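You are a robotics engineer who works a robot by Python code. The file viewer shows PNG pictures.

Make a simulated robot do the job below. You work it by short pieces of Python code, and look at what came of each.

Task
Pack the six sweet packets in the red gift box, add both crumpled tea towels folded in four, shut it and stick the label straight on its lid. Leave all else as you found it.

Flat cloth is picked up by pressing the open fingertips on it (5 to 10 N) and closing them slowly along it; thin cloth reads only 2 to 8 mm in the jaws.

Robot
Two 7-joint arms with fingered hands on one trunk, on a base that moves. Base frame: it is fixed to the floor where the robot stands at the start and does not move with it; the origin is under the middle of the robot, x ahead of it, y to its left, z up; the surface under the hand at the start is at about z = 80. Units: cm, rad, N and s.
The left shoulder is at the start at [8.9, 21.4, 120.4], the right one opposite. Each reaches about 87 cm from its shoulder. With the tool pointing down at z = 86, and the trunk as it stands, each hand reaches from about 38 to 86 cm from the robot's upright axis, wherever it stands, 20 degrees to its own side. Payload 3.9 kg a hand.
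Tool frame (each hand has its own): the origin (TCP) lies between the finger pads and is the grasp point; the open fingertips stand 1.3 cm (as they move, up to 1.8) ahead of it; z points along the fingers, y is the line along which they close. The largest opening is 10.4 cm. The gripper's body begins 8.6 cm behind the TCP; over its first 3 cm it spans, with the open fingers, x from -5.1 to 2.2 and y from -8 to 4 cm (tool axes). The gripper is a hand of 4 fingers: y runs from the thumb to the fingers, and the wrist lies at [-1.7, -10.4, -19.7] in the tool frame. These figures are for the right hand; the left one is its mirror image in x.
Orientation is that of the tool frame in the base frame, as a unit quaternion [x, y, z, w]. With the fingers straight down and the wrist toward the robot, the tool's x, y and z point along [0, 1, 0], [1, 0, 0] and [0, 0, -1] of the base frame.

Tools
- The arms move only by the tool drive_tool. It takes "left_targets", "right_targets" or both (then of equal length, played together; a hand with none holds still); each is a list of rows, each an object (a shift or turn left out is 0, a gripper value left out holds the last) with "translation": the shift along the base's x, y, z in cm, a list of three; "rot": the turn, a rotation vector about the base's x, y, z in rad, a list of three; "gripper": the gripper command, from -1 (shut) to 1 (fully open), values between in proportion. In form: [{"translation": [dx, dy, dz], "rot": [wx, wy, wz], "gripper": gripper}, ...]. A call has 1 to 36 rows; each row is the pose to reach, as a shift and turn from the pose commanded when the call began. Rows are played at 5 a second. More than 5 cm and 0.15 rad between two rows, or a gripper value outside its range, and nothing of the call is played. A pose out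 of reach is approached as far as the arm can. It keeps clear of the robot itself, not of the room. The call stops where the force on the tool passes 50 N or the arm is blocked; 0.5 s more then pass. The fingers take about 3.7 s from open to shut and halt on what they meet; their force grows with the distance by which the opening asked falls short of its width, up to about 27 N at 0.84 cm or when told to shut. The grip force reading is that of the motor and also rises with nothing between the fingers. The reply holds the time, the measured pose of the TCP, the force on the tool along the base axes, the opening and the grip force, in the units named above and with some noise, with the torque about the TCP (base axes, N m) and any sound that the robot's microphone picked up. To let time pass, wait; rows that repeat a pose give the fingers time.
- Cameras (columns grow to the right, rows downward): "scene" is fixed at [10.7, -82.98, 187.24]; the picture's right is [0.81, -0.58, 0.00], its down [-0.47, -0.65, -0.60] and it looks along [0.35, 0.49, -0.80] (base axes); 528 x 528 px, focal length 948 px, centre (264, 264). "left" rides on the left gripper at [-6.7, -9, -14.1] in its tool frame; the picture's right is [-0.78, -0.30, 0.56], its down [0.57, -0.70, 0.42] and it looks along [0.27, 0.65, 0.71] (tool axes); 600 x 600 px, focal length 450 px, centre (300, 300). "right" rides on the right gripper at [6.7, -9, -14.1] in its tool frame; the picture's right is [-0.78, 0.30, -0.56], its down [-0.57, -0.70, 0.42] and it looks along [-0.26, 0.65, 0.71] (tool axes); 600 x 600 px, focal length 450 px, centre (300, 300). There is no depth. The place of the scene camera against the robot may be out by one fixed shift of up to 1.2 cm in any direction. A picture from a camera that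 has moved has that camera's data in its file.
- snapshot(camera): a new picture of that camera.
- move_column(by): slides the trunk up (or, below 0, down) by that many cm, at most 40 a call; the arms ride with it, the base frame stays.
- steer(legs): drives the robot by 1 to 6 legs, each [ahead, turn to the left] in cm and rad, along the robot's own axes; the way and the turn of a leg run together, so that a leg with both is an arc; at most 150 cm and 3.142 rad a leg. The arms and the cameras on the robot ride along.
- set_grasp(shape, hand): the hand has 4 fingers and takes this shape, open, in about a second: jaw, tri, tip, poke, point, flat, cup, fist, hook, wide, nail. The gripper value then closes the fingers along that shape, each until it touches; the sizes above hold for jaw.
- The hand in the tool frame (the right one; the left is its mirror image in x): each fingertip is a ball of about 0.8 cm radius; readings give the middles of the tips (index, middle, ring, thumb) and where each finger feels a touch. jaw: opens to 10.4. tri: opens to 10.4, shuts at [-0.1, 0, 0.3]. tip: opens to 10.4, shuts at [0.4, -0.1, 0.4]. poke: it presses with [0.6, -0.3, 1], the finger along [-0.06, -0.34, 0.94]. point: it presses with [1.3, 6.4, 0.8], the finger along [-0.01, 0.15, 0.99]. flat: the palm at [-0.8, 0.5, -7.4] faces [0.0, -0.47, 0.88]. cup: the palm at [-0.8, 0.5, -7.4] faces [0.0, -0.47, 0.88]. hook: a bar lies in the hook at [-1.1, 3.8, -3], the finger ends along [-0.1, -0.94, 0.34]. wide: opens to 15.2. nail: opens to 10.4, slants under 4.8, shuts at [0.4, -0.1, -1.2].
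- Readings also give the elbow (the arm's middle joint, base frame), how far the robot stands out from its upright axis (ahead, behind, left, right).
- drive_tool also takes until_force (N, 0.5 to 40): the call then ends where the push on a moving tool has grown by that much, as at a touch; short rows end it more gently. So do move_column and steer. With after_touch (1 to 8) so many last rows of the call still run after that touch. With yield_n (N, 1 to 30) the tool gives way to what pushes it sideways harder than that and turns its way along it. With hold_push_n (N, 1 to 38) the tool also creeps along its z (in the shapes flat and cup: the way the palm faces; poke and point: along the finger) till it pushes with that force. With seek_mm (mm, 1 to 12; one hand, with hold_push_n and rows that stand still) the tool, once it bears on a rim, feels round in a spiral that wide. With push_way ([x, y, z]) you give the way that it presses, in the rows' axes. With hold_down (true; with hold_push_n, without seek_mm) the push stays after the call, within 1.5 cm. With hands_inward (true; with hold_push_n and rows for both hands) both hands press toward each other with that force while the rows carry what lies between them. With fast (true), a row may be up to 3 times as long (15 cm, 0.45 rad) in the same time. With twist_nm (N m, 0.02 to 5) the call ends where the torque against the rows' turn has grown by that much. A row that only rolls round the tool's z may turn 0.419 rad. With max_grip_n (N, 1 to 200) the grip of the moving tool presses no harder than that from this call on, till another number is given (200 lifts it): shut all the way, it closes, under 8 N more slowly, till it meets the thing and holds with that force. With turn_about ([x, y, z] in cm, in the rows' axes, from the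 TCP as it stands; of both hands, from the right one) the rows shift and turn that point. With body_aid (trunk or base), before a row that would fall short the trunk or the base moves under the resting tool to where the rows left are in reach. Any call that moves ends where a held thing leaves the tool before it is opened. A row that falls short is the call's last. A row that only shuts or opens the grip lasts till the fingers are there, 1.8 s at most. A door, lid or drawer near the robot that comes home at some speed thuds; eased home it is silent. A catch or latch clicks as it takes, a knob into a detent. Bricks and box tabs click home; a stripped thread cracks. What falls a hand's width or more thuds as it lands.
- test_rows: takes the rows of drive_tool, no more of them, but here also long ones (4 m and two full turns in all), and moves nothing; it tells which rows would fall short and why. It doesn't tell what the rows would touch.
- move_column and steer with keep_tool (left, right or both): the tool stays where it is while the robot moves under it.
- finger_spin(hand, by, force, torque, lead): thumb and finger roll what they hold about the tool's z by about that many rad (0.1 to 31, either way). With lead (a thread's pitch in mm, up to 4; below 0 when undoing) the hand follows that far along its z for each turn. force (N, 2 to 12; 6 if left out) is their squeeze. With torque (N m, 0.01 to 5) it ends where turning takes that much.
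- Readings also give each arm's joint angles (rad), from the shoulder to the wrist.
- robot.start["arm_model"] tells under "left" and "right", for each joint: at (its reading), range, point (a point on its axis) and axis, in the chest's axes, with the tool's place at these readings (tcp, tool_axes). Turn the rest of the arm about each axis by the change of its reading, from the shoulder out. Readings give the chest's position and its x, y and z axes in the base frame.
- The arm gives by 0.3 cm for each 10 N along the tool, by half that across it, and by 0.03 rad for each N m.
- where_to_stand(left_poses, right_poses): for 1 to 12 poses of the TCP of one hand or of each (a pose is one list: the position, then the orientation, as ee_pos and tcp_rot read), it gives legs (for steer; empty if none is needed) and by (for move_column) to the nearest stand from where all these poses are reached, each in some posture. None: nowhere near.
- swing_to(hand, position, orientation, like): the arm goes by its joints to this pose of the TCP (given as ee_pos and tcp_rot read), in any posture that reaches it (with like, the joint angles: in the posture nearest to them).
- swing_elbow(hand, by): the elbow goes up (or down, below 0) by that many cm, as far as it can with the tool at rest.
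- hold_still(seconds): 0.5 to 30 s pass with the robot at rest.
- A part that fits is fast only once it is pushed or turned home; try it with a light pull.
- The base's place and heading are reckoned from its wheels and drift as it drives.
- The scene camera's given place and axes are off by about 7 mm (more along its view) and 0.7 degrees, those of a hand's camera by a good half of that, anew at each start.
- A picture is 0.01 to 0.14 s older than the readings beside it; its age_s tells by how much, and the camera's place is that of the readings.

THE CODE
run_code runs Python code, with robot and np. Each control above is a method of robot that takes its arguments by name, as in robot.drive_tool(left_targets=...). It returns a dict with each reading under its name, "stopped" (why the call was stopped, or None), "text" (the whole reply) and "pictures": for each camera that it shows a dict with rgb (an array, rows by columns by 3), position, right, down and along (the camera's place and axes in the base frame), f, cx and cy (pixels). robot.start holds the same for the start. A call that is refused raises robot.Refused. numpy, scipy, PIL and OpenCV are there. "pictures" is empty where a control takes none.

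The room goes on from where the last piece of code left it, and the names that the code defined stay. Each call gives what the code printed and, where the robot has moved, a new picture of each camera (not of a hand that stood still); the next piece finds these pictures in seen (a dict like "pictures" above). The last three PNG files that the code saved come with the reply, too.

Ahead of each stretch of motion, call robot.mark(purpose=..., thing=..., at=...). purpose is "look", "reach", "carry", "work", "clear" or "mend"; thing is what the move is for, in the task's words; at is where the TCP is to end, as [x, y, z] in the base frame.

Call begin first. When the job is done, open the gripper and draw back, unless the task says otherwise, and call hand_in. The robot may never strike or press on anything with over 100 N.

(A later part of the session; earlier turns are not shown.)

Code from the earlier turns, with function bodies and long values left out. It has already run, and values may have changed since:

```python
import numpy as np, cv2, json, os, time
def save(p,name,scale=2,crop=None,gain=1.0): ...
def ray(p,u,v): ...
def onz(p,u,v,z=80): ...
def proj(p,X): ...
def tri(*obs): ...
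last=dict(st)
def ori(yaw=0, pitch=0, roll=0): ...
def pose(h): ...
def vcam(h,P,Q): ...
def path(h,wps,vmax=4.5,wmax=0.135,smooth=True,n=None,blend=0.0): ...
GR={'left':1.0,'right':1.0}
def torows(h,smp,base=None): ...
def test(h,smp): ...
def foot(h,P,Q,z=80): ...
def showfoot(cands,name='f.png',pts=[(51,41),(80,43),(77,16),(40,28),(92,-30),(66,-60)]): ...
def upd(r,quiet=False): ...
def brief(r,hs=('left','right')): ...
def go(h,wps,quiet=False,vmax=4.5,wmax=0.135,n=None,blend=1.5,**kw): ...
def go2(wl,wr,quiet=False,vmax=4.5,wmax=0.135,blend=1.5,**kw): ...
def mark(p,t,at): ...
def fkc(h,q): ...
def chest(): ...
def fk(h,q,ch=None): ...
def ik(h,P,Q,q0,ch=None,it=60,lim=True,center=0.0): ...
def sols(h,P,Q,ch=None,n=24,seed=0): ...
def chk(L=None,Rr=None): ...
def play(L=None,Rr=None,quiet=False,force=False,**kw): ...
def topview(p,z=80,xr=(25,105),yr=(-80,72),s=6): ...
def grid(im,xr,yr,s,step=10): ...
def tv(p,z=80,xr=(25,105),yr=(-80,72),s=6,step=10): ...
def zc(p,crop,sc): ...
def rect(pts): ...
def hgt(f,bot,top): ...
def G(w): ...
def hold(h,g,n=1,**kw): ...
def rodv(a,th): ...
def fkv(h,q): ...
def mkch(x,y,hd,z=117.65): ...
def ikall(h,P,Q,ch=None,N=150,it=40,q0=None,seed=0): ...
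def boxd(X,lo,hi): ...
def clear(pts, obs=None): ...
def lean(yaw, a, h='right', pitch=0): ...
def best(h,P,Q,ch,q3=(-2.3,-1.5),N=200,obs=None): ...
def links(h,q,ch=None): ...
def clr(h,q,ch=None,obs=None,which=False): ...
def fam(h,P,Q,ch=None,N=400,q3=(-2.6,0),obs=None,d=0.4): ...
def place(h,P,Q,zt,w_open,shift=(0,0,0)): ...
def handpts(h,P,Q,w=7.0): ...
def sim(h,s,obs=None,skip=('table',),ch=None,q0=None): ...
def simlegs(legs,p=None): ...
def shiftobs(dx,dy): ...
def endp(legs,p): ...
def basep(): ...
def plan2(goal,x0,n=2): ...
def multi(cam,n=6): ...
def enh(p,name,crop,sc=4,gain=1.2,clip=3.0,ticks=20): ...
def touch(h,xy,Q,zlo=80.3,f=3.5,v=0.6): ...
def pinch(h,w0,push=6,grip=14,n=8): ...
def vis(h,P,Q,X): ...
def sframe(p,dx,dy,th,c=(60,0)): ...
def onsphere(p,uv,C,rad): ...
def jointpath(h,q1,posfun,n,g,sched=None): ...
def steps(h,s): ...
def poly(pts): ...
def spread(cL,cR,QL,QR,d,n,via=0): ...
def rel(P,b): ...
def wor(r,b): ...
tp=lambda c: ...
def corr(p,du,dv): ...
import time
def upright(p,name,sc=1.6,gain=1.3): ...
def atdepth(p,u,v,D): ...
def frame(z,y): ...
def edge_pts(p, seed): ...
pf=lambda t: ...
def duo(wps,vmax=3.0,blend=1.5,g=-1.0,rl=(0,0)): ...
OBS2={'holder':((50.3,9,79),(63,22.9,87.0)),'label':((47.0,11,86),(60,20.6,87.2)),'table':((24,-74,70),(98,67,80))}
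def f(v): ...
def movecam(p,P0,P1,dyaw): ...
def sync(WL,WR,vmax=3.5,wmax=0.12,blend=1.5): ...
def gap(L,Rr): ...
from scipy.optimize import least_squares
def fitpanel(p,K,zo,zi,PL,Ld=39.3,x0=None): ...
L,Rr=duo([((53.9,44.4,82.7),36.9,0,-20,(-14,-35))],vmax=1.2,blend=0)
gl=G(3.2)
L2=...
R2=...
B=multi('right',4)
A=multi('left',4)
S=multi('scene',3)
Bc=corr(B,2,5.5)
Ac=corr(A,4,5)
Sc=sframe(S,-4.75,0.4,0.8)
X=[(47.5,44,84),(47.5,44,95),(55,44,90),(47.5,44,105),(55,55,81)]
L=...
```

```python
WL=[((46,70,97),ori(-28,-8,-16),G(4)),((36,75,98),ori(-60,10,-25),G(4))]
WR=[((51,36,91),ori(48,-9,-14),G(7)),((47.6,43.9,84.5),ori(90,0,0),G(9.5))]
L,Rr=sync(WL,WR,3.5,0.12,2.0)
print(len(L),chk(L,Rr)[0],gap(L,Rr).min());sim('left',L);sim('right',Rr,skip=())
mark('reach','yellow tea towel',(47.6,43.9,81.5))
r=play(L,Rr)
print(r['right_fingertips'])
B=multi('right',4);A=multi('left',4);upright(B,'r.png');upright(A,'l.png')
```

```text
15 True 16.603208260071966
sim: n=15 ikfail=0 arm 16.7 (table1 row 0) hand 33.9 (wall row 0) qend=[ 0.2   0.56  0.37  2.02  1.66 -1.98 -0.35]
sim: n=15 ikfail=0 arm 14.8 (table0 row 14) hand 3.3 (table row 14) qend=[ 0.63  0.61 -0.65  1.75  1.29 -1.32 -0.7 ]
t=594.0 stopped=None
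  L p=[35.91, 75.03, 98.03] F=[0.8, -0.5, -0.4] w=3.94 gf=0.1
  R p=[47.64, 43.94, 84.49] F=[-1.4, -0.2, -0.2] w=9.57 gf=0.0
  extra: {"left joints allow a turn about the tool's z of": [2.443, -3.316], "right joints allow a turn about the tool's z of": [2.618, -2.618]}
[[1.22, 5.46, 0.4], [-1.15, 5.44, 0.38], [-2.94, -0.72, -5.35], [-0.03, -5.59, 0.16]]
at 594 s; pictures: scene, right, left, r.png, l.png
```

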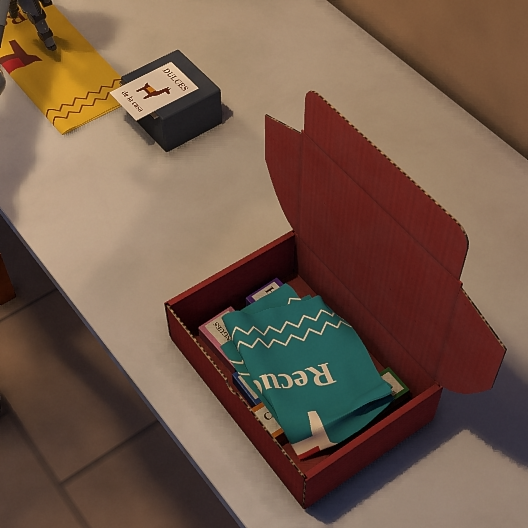

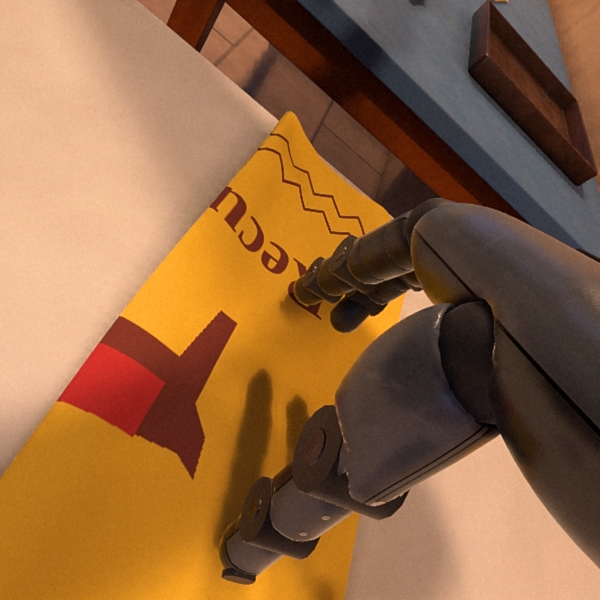

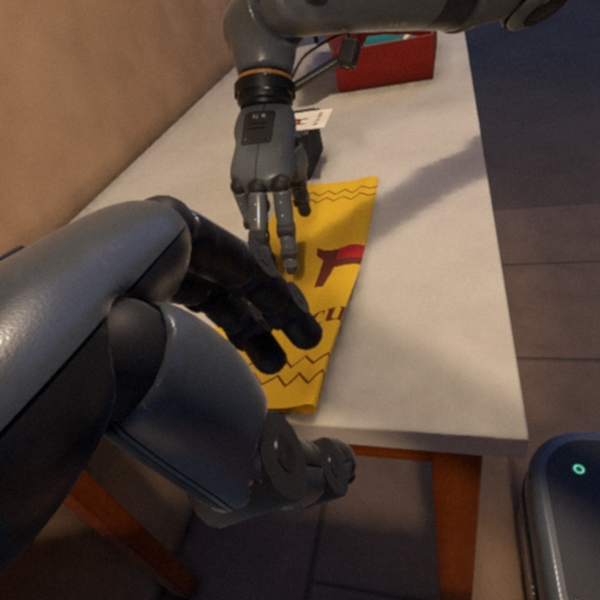

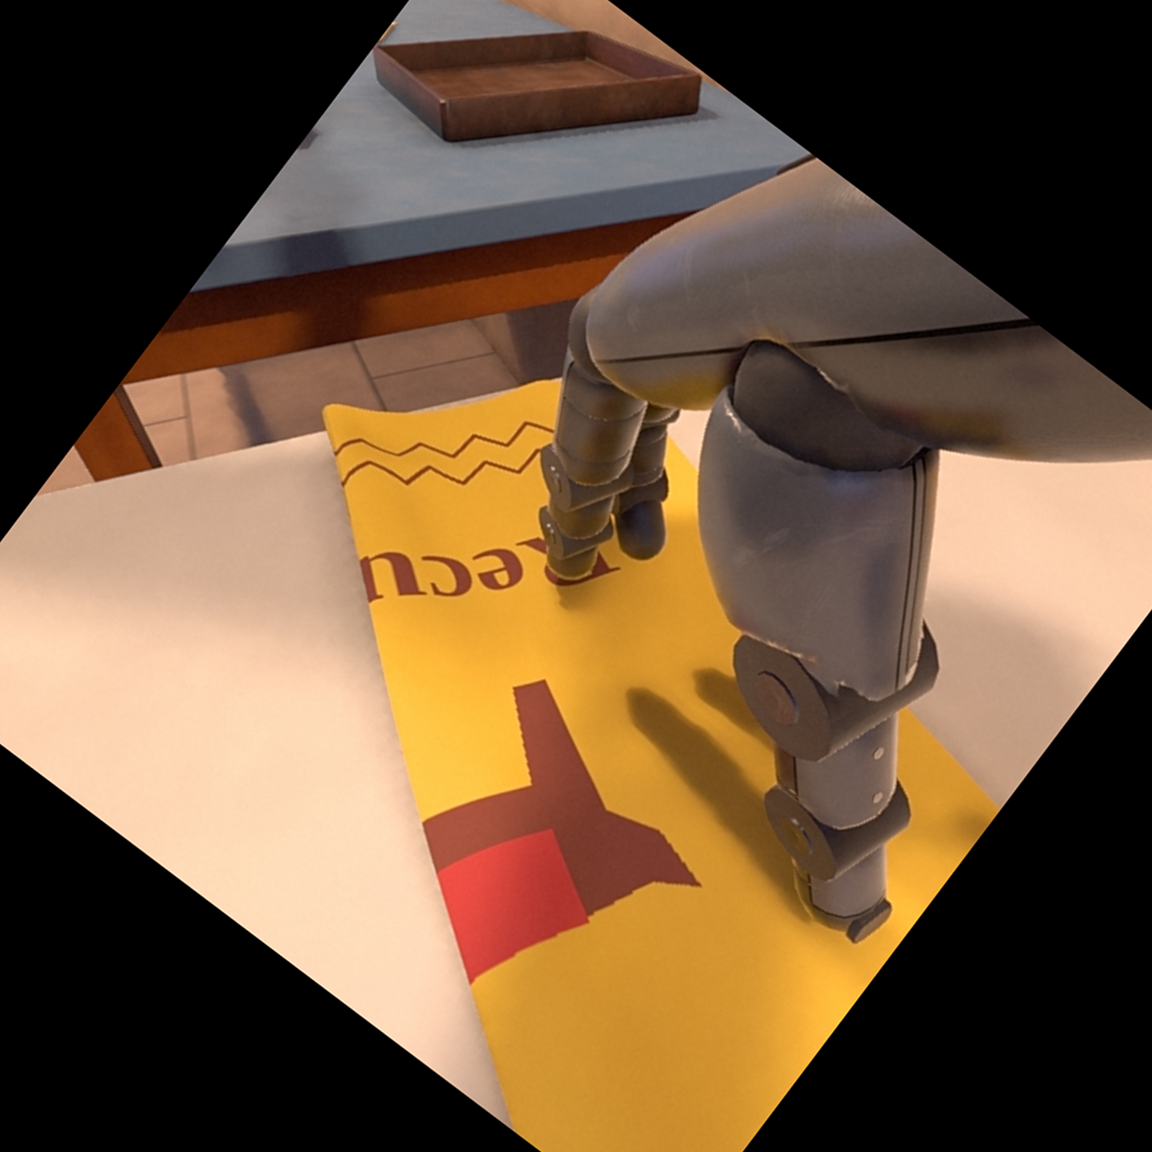

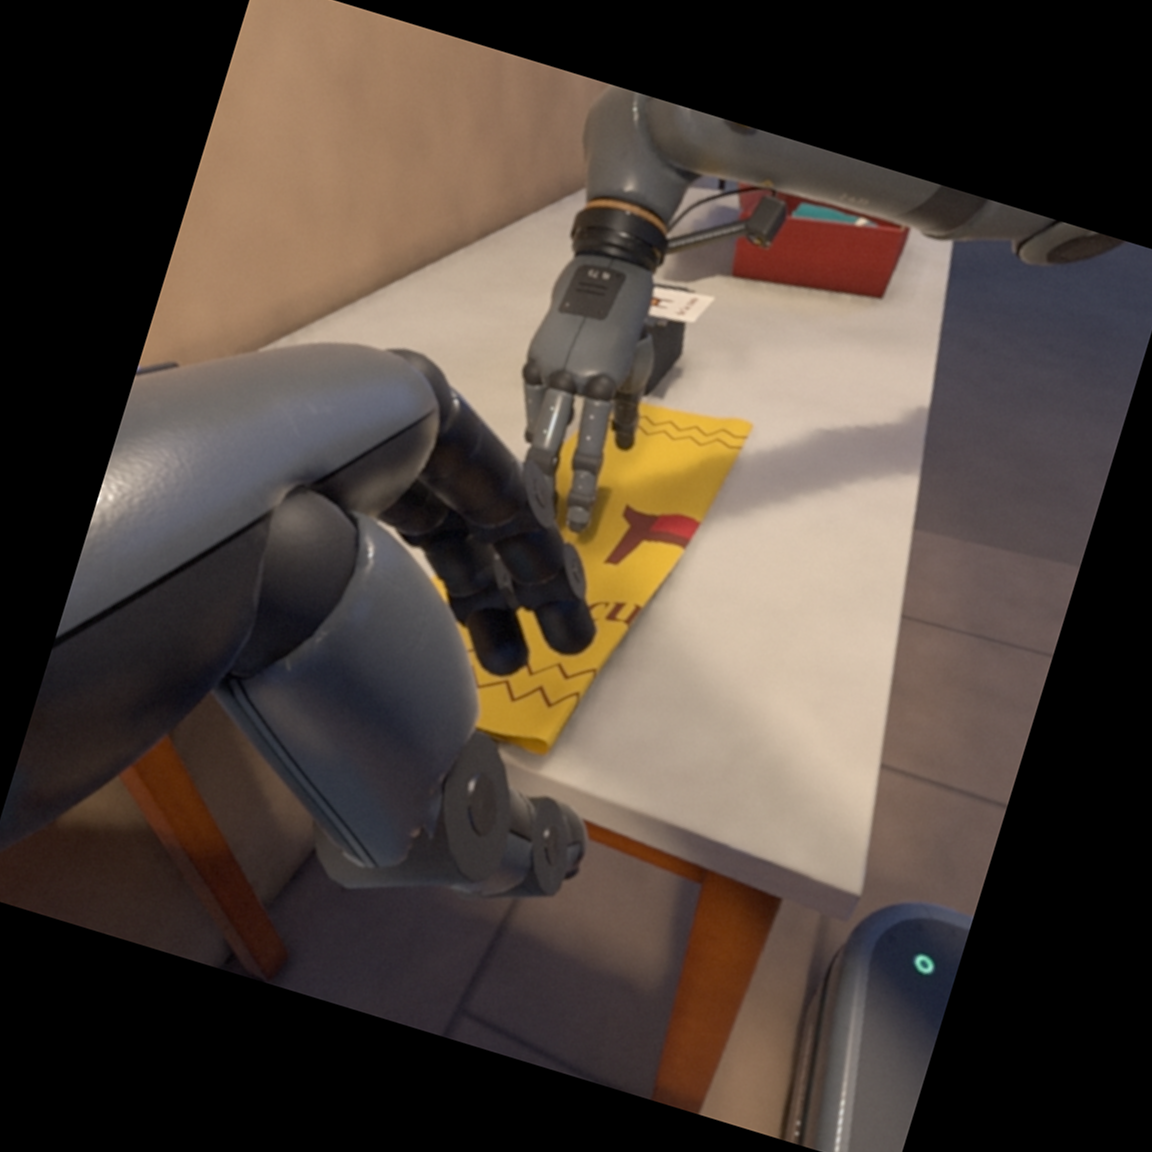

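```python
T0=np.array(last['right_torque']);F0=np.array(last['right_contact_force'])
Q=ori(90,1.0,0)
mark('reach','yellow tea towel',(47.5,43.9,81.5))
r=go('right',[((47.5,43.9,80.3),Q,G(9.5))],vmax=0.6,until_force=4,blend=0)
print(r.get('right_touch'),r['right_fingertips'],np.array(r['right_torque'])-T0,np.array(r['right_contact_force'])-F0)
```

```text
t=596.2 stopped=stopped in row 8 (right hand): the force on the tool changed by as much as was asked; the commanded pose now lies on the row's line, as far along as the tool got
  R p=[47.46, 43.89, 81.22] F=[-0.6, -0.1, 0.4] w=9.34 gf=0.0
  extra: {"right joints allow a turn about the tool's z of": [2.618, -2.618], 'stopped in row 8 (right hand)': "the force on the tool changed by as much as was asked; the commanded pose now lies on the row's line, as far along as the tool got"}
None [[1.22, 5.46, 0.4], [-1.15, 5.44, 0.38], [-2.94, -0.72, -5.35], [-0.03, -5.59, 0.16]] [0.02 0.04 0.01] [0.8 0.1 0.6]
at 596 s; pictures: scene, right
```

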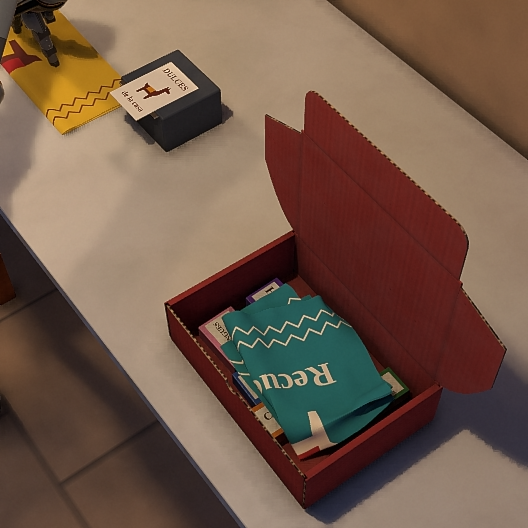

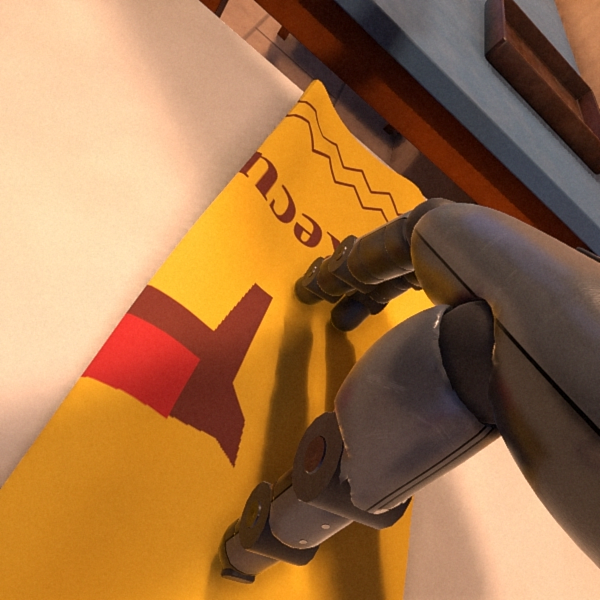

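```python
mark('work','yellow tea towel',(47.5,43.9,81.0))
r=robot.drive_tool(right_targets=[dict(gripper=G(9.5))]*3,hold_push_n=7,max_grip_n=20);upd(r,True);brief(r,['right'])
print(r.get('right_touch'),r['right_fingertips'],np.array(r['right_torque'])-T0,np.array(r['right_contact_force'])-F0)
```

```text
t=597.1 stopped=None
  R p=[47.48, 43.94, 81.11] F=[-1.4, -1.0, 6.4] w=9.28 gf=0.0
  extra: {'left_mean force': [0.73, -0.61, -0.24], 'right_mean force': [-1.07, -0.81, 3.93], "right joints allow a turn about the tool's z of": [2.618, -2.618]}
None [[1.22, 5.46, 0.4], [-1.15, 5.44, 0.38], [-2.94, -0.72, -5.35], [0.06, -5.69, 0.18]] [0.12 0.02 0.04] [ 0.  -0.8  6.6]
at 597 s; pictures: scene
```

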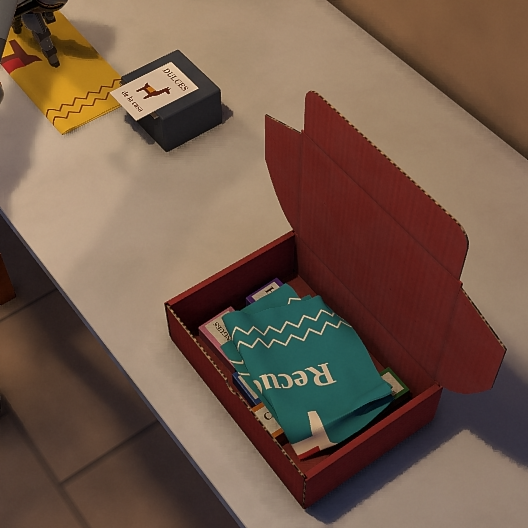

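```python
rows=[dict(gripper=G(w)) for w in np.linspace(9.1,3.6,13)]+[dict(gripper=G(3.6))]*2
r=robot.drive_tool(right_targets=rows,hold_push_n=8,max_grip_n=20);GR['right']=G(3.6);upd(r,True);brief(r,['right'])
print(r.get('right_touch'),r['right_fingertips'],np.array(r['right_torque'])-T0,np.array(r['right_contact_force'])-F0)
B=multi('right',4);A=multi('left',4);upright(B,'r.png');enh(A,'a.png',(200,130,420,430),sc=4,clip=2.0);S=multi('scene',3);enh(S,'s.png',(0,0,200,160),sc=5)
```

```text
t=603.2 stopped=None
  R p=[47.48, 44.08, 81.11] F=[-1.3, 1.5, 8.2] w=2.24 gf=2.2
  extra: {'left_mean force': [0.69, -0.61, -0.3], 'right_mean force': [-0.92, 0.47, 7.31], "right joints allow a turn about the tool's z of": [2.618, -2.618]}
None [[0.81, 1.79, 0.3], [-1.11, 1.88, 0.39], [-3.04, -0.58, -6.24], [0.1, -1.1, 0.09]] [-0.05  0.11  0.04] [0.1 1.7 8.4]
at 603 s; pictures: scene, right, r.png, a.png, s.png
```

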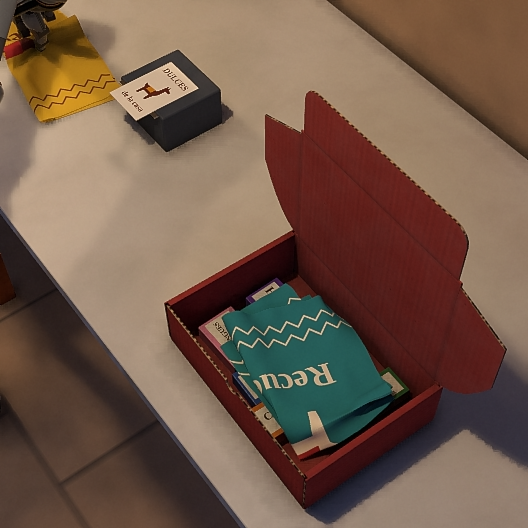

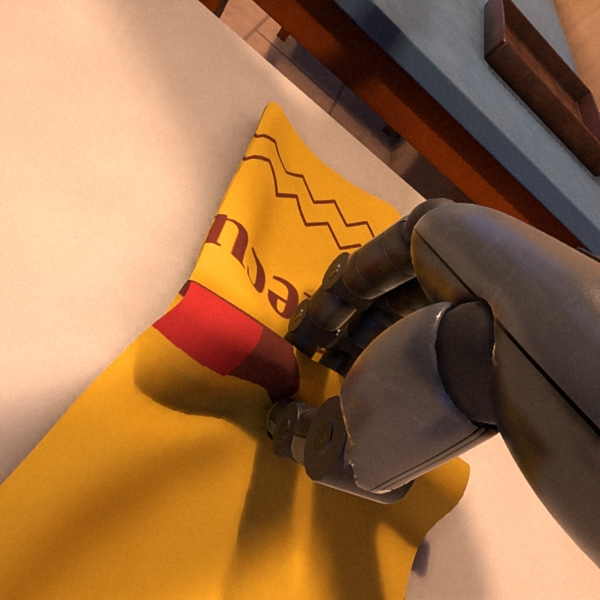

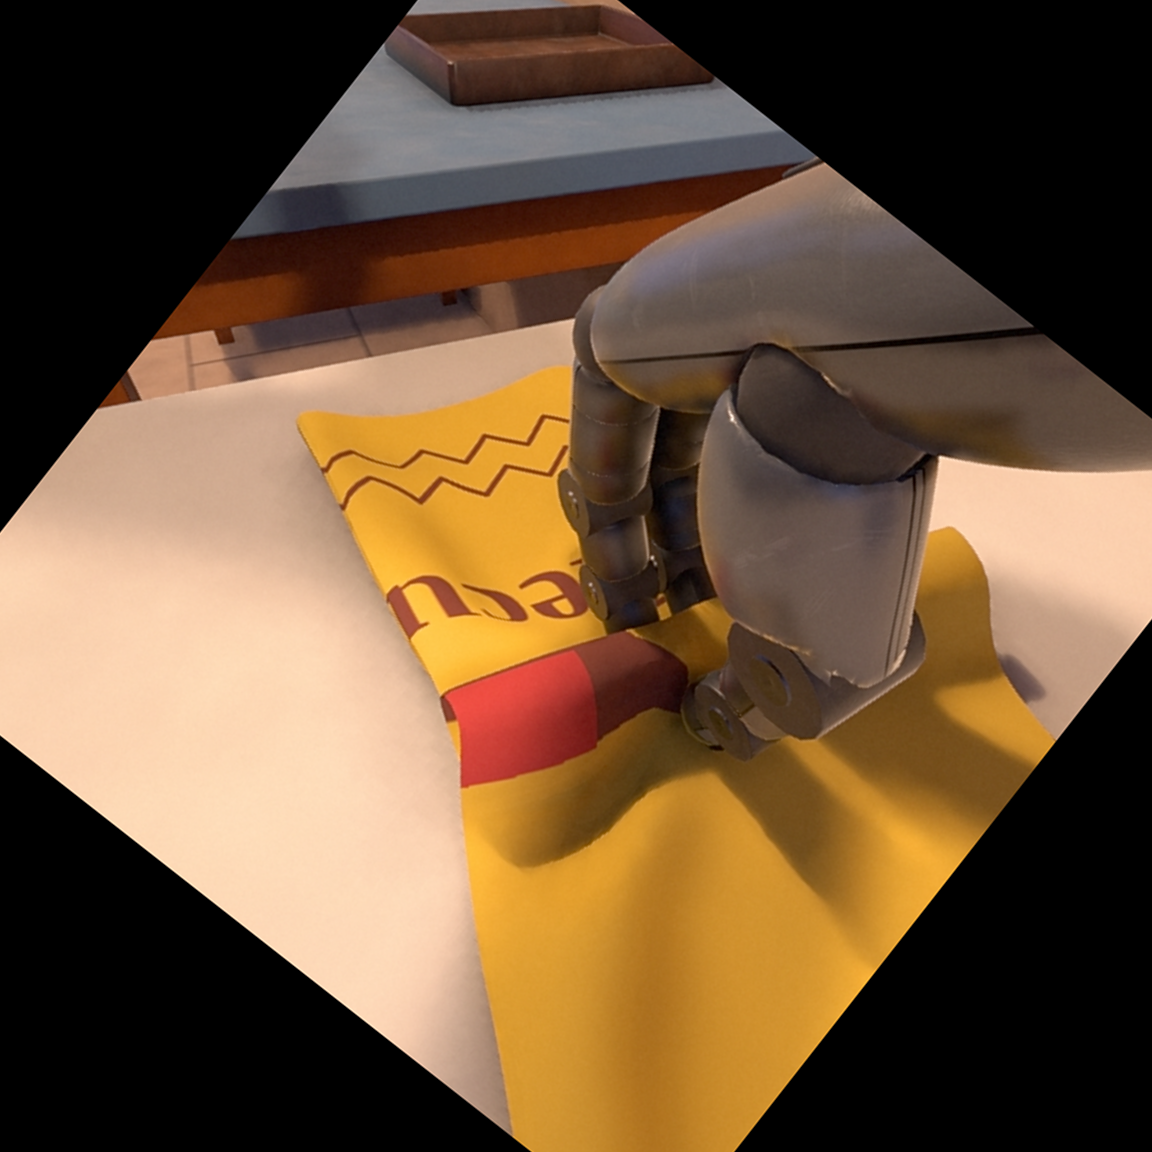

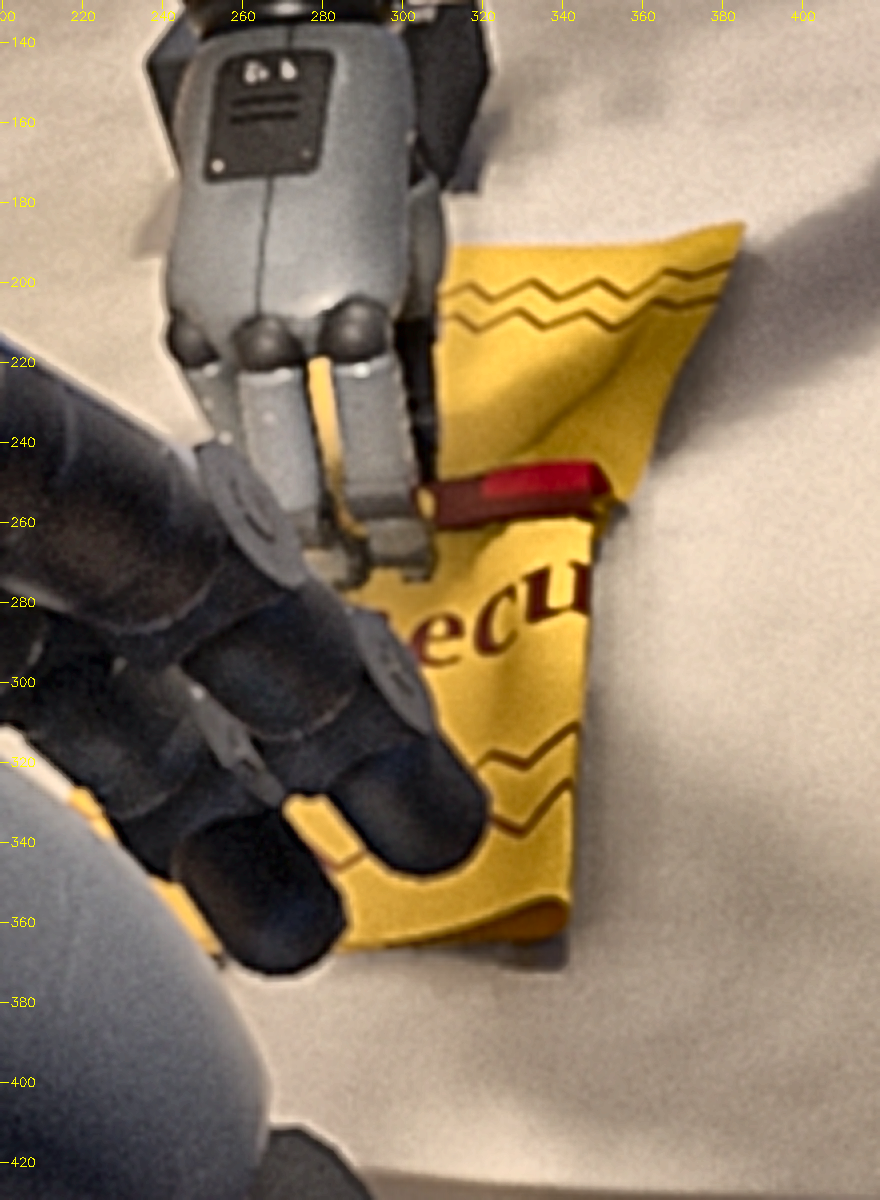

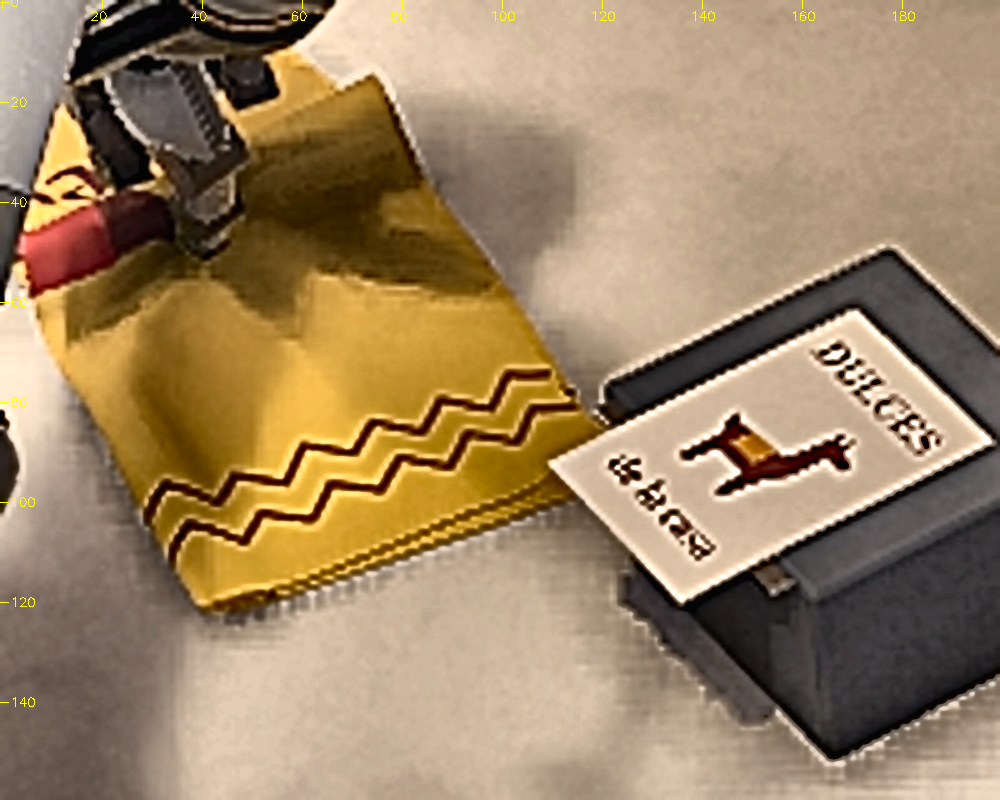

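```python
rows=[dict(gripper=G(w)) for w in (2.0,1.5,1.0,0.5)]+[dict(gripper=-1.0)]*2
r=robot.drive_tool(right_targets=rows,hold_push_n=8,max_grip_n=21);GR['right']=-1.0;upd(r,True);brief(r,['right'])
print(r['right_fingertips'],np.array(r['right_torque'])-T0)
B=multi('right',4);upright(B,'r.png')
```

```text
t=604.8 stopped=None
  R p=[47.53, 44.04, 81.14] F=[-0.6, 0.9, 8.8] w=1.22 gf=21.2
  extra: {'left_mean force': [0.72, -0.67, -0.25], 'right_mean force': [-0.81, 0.95, 8.13], "right joints allow a turn about the tool's z of": [2.618, -2.618]}
[[0.82, 1.21, 0.31], [-1.14, 1.12, 0.12], [-2.98, -0.43, -6.42], [0.13, -0.53, 0.06]] [-0.01  0.07  0.07]
at 605 s; pictures: scene, right, r.png
```

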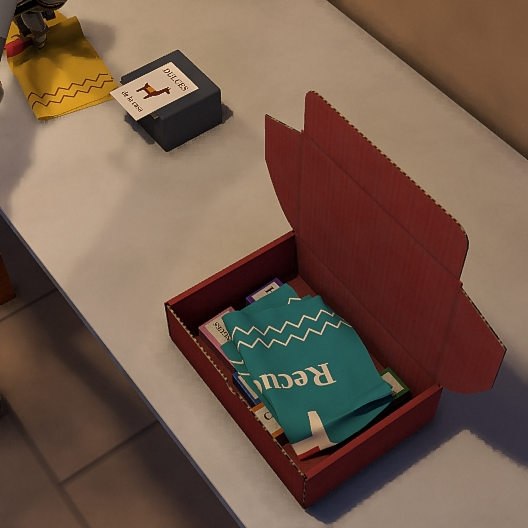

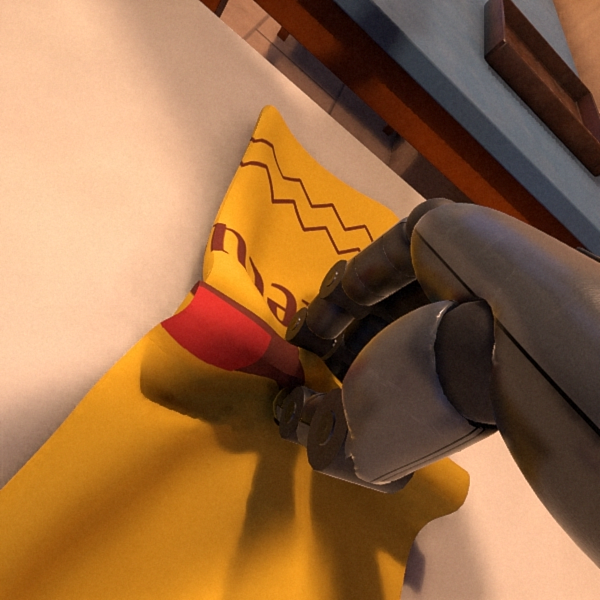

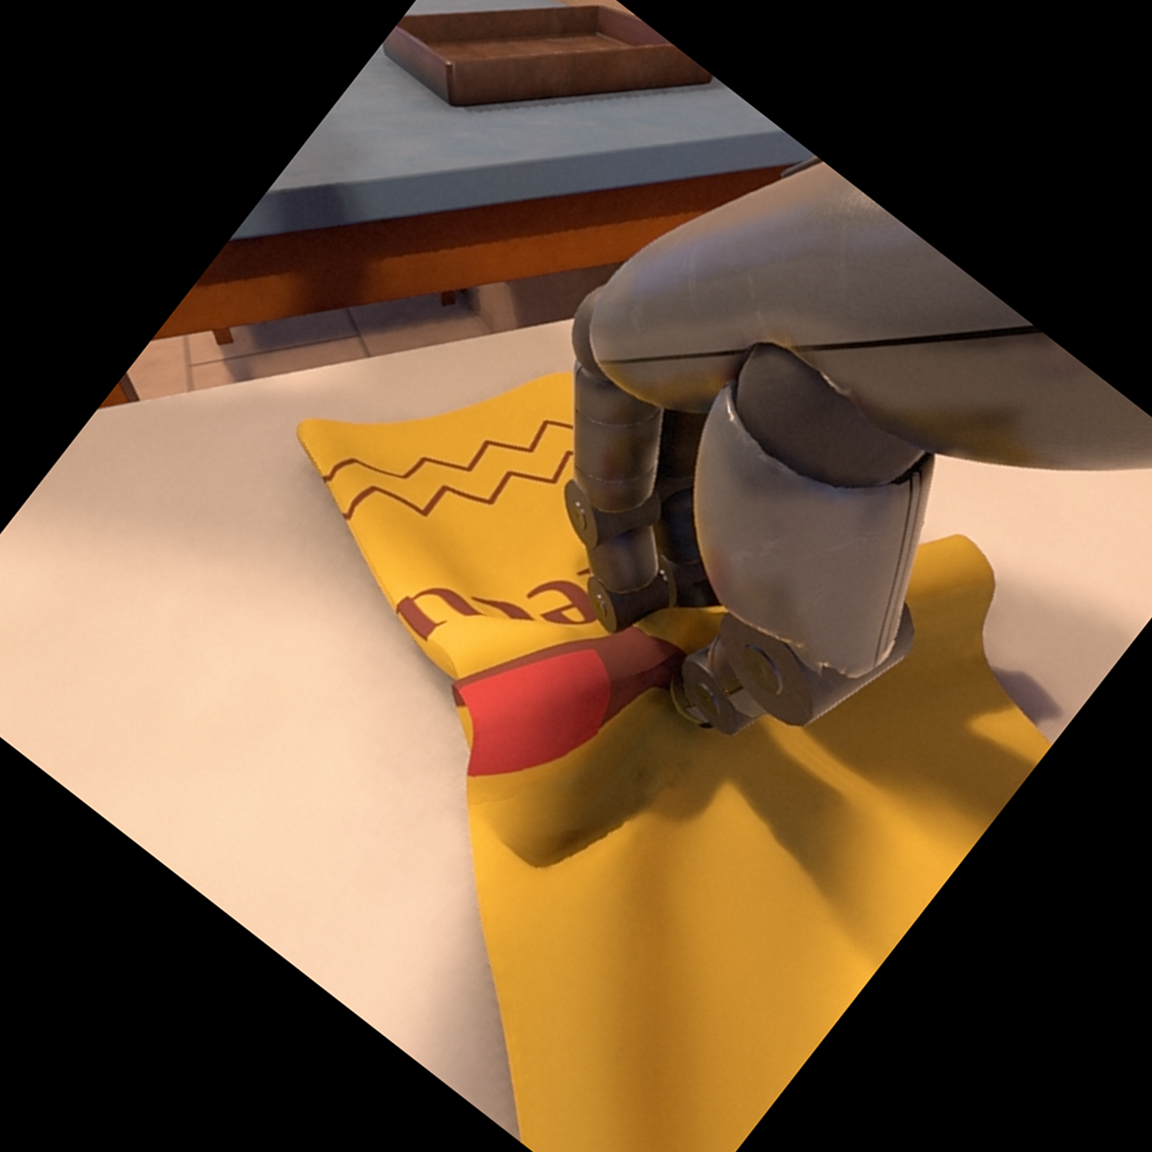

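```python
Q=ori(90,0,0)
mark('work','yellow tea towel',(47.5,44,104))
r=go('right',[((47.5,44,84),Q,-1)],vmax=1.0,blend=0)
r=go('right',[((47.5,44,104),Q,-1)],vmax=2.2,blend=0)
print(r['right_fingertips'])
time.sleep(1.0)
B=multi('right',4);A=multi('left',4);upright(B,'r.png');enh(A,'a.png',(200,0,420,330),sc=3.5,clip=2.0);S=multi('scene',3);enh(S,'s.png',(0,0,200,160),sc=5)
```

```text
t=606.0 stopped=None
  R p=[47.45, 43.91, 83.42] F=[-1.1, 0.3, -0.3] w=0.7 gf=21.0
  extra: {"right joints allow a turn about the tool's z of": [2.618, -2.618]}
t=608.8 stopped=None
  R p=[47.47, 43.98, 104.05] F=[-0.8, 0.4, -0.3] w=0.67 gf=20.9
  extra: {"right joints allow a turn about the tool's z of": [3.665, -2.618]}
[[0.78, 1.25, 0.46], [-1.09, 1.02, 0.31], [-2.98, -0.43, -6.42], [0.01, -0.53, 0.06]]
at 610 s; pictures: scene, right, r.png, a.png, s.png
```

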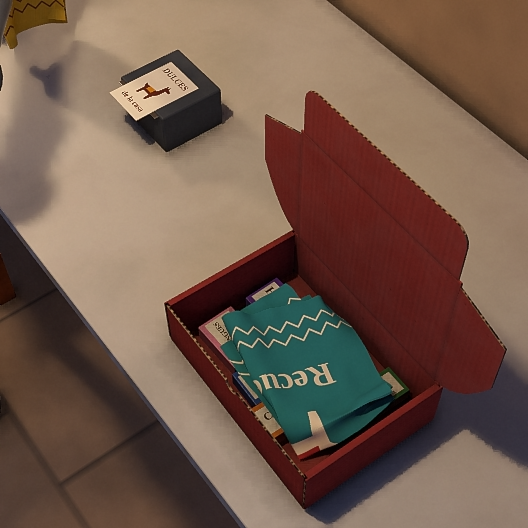

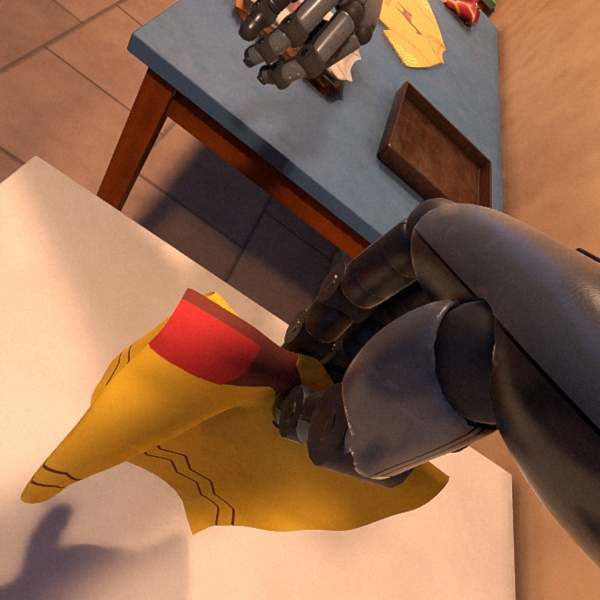

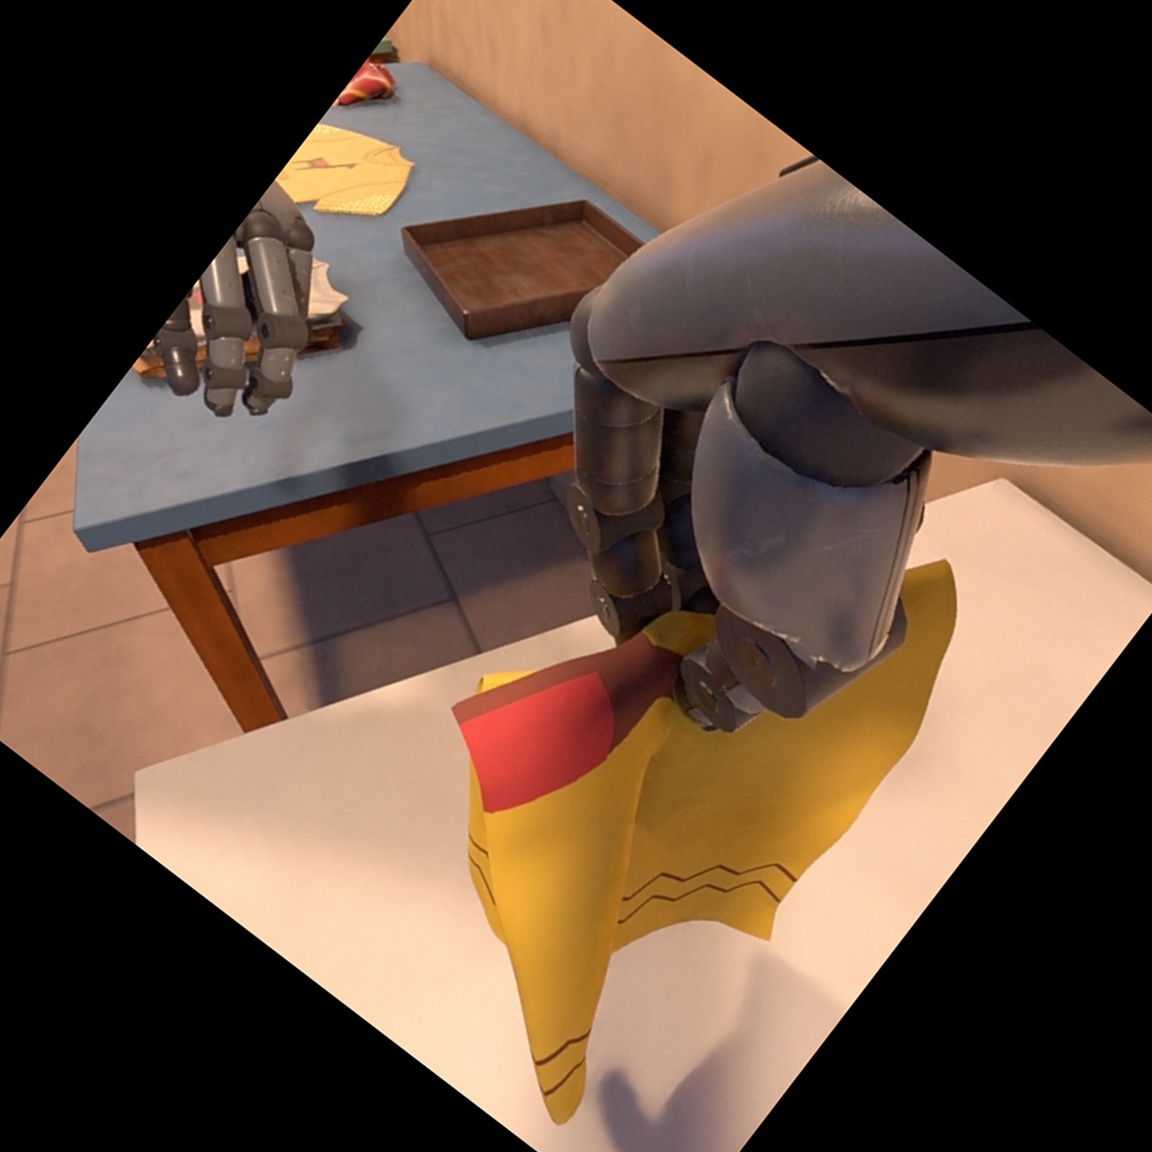

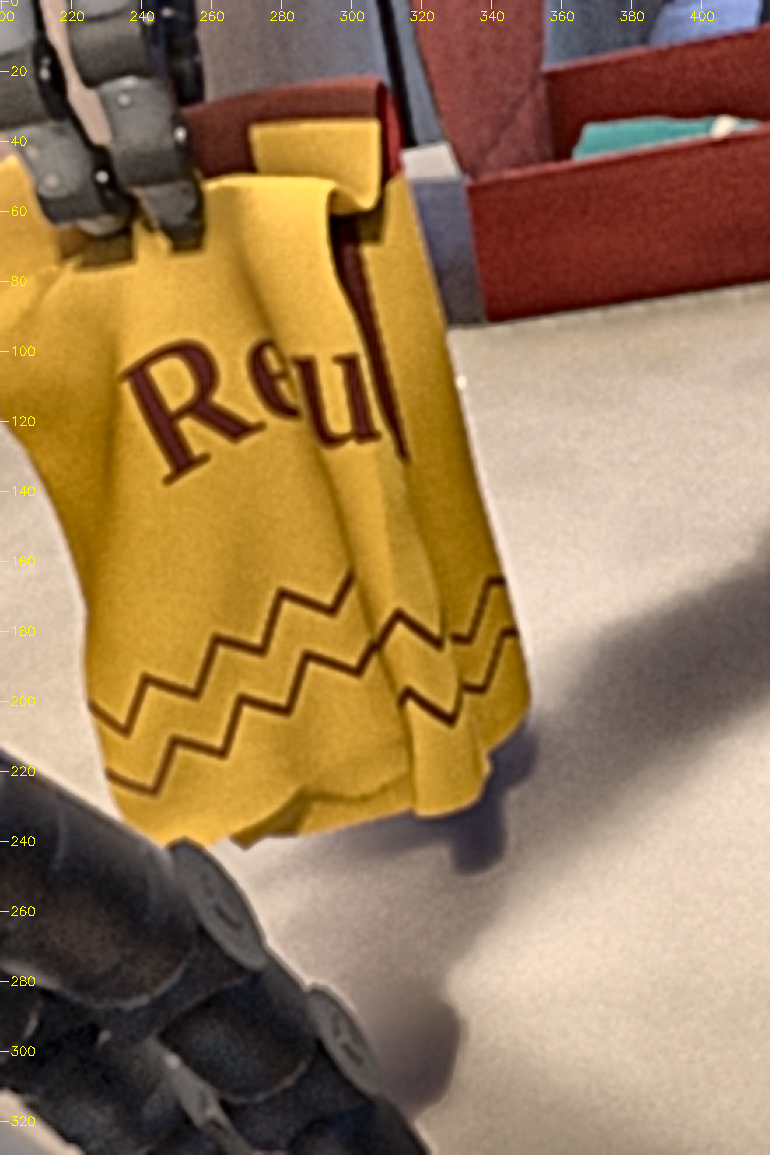

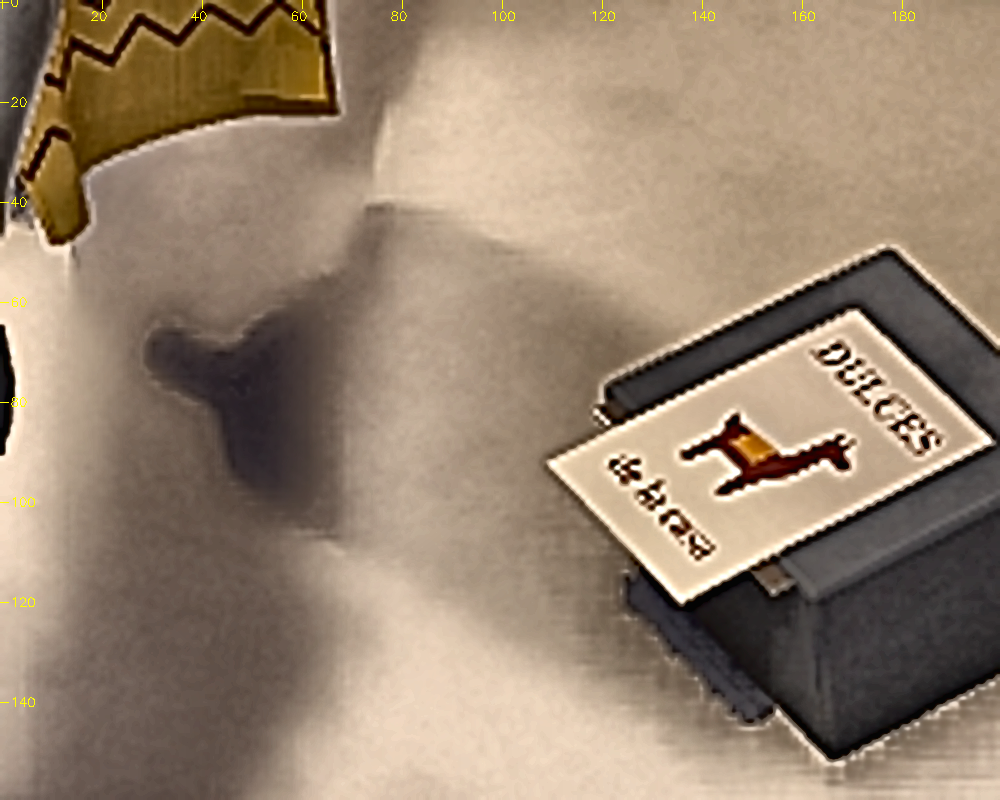

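```python
print(basep(),last['stands out'],last['left_elbow'],last['right_elbow'],last['trunk travel left (down, up)'],list(OBS2.keys()))
```

```text
(np.float64(-6.33), np.float64(46.77), np.float64(0.0315053298242113)) [60.0, 24.0, 51.0, 43.0] [5.21, 91.2, 99.4] [26.4, 12.59, 106.6] [-63.2, 30.8] ['holder', 'label', 'table']
at 610 s; pictures: none, as the robot has not moved
```

```python
b0=np.array(basep(),float);tgt=np.array([-7,-34.8,np.radians(0.5)])
f=lambda x:(endp([[-3,x[0]],[x[1],0],[3,x[2]]],b0)-tgt)*[1,1,50]
x=least_squares(f,[-1.6,80,1.6]).x;legs=[[-3,float(x[0])],[float(x[1]),0],[3,float(x[2])]];print(legs);simlegs(legs)
mark('carry','yellow tea towel',(44.5,22.7,110))
r=go('right',[((46.5,36,108.5),ori(90.8,0,0),-1),((44.5,22.7,110),ori(91.3,0,0),-1)],vmax=2.4,blend=2)
print(r['right_gripper_width'])
```

```text
[[-3, -1.6103284488399927], [81.54482925901742, 0], [3, 1.587549765275753]]
  -> -8.3 48.6 -90
  -> -8.9 -32.9 -90
  -> -7.0 -34.8 0
  leg clearance 21.24908144529093
  leg clearance 7.60350112345622
t=612.3 stopped=None
  R p=[44.47, 22.66, 109.97] F=[-0.5, 0.5, -0.8] w=0.67 gf=20.8
  extra: {"right joints allow a turn about the tool's z of": [4.014, -2.269]}
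0.67
at 612 s; pictures: scene, right
```

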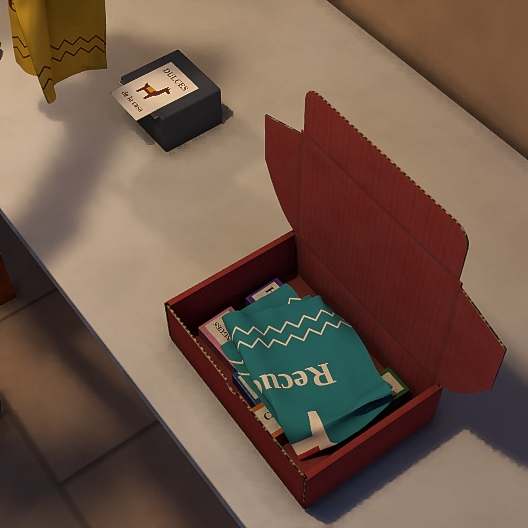

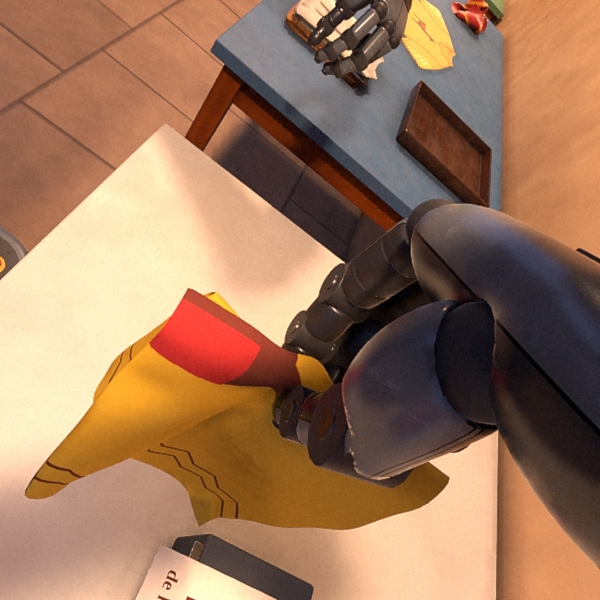

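```python
mark('carry','yellow tea towel',(44,-57.5,110))
r=robot.steer(legs=legs);upd(r,True);brief(r,['left','right']);print(basep())
time.sleep(1.5)
S=multi('scene',3);save(S,'s.png',2)
```

```text
t=634.0 stopped=None
  L p=[35.53, -9.39, 98.02] F=[0.7, -0.5, -0.5] w=3.94 gf=0.0
  R p=[41.1, -62.18, 109.97] F=[-0.7, 0.5, -0.3] w=0.58 gf=20.6
(np.float64(-8.29), np.float64(-35.19), np.float64(-0.026301825610434804))
at 636 s; pictures: scene, right, left, s.png
```

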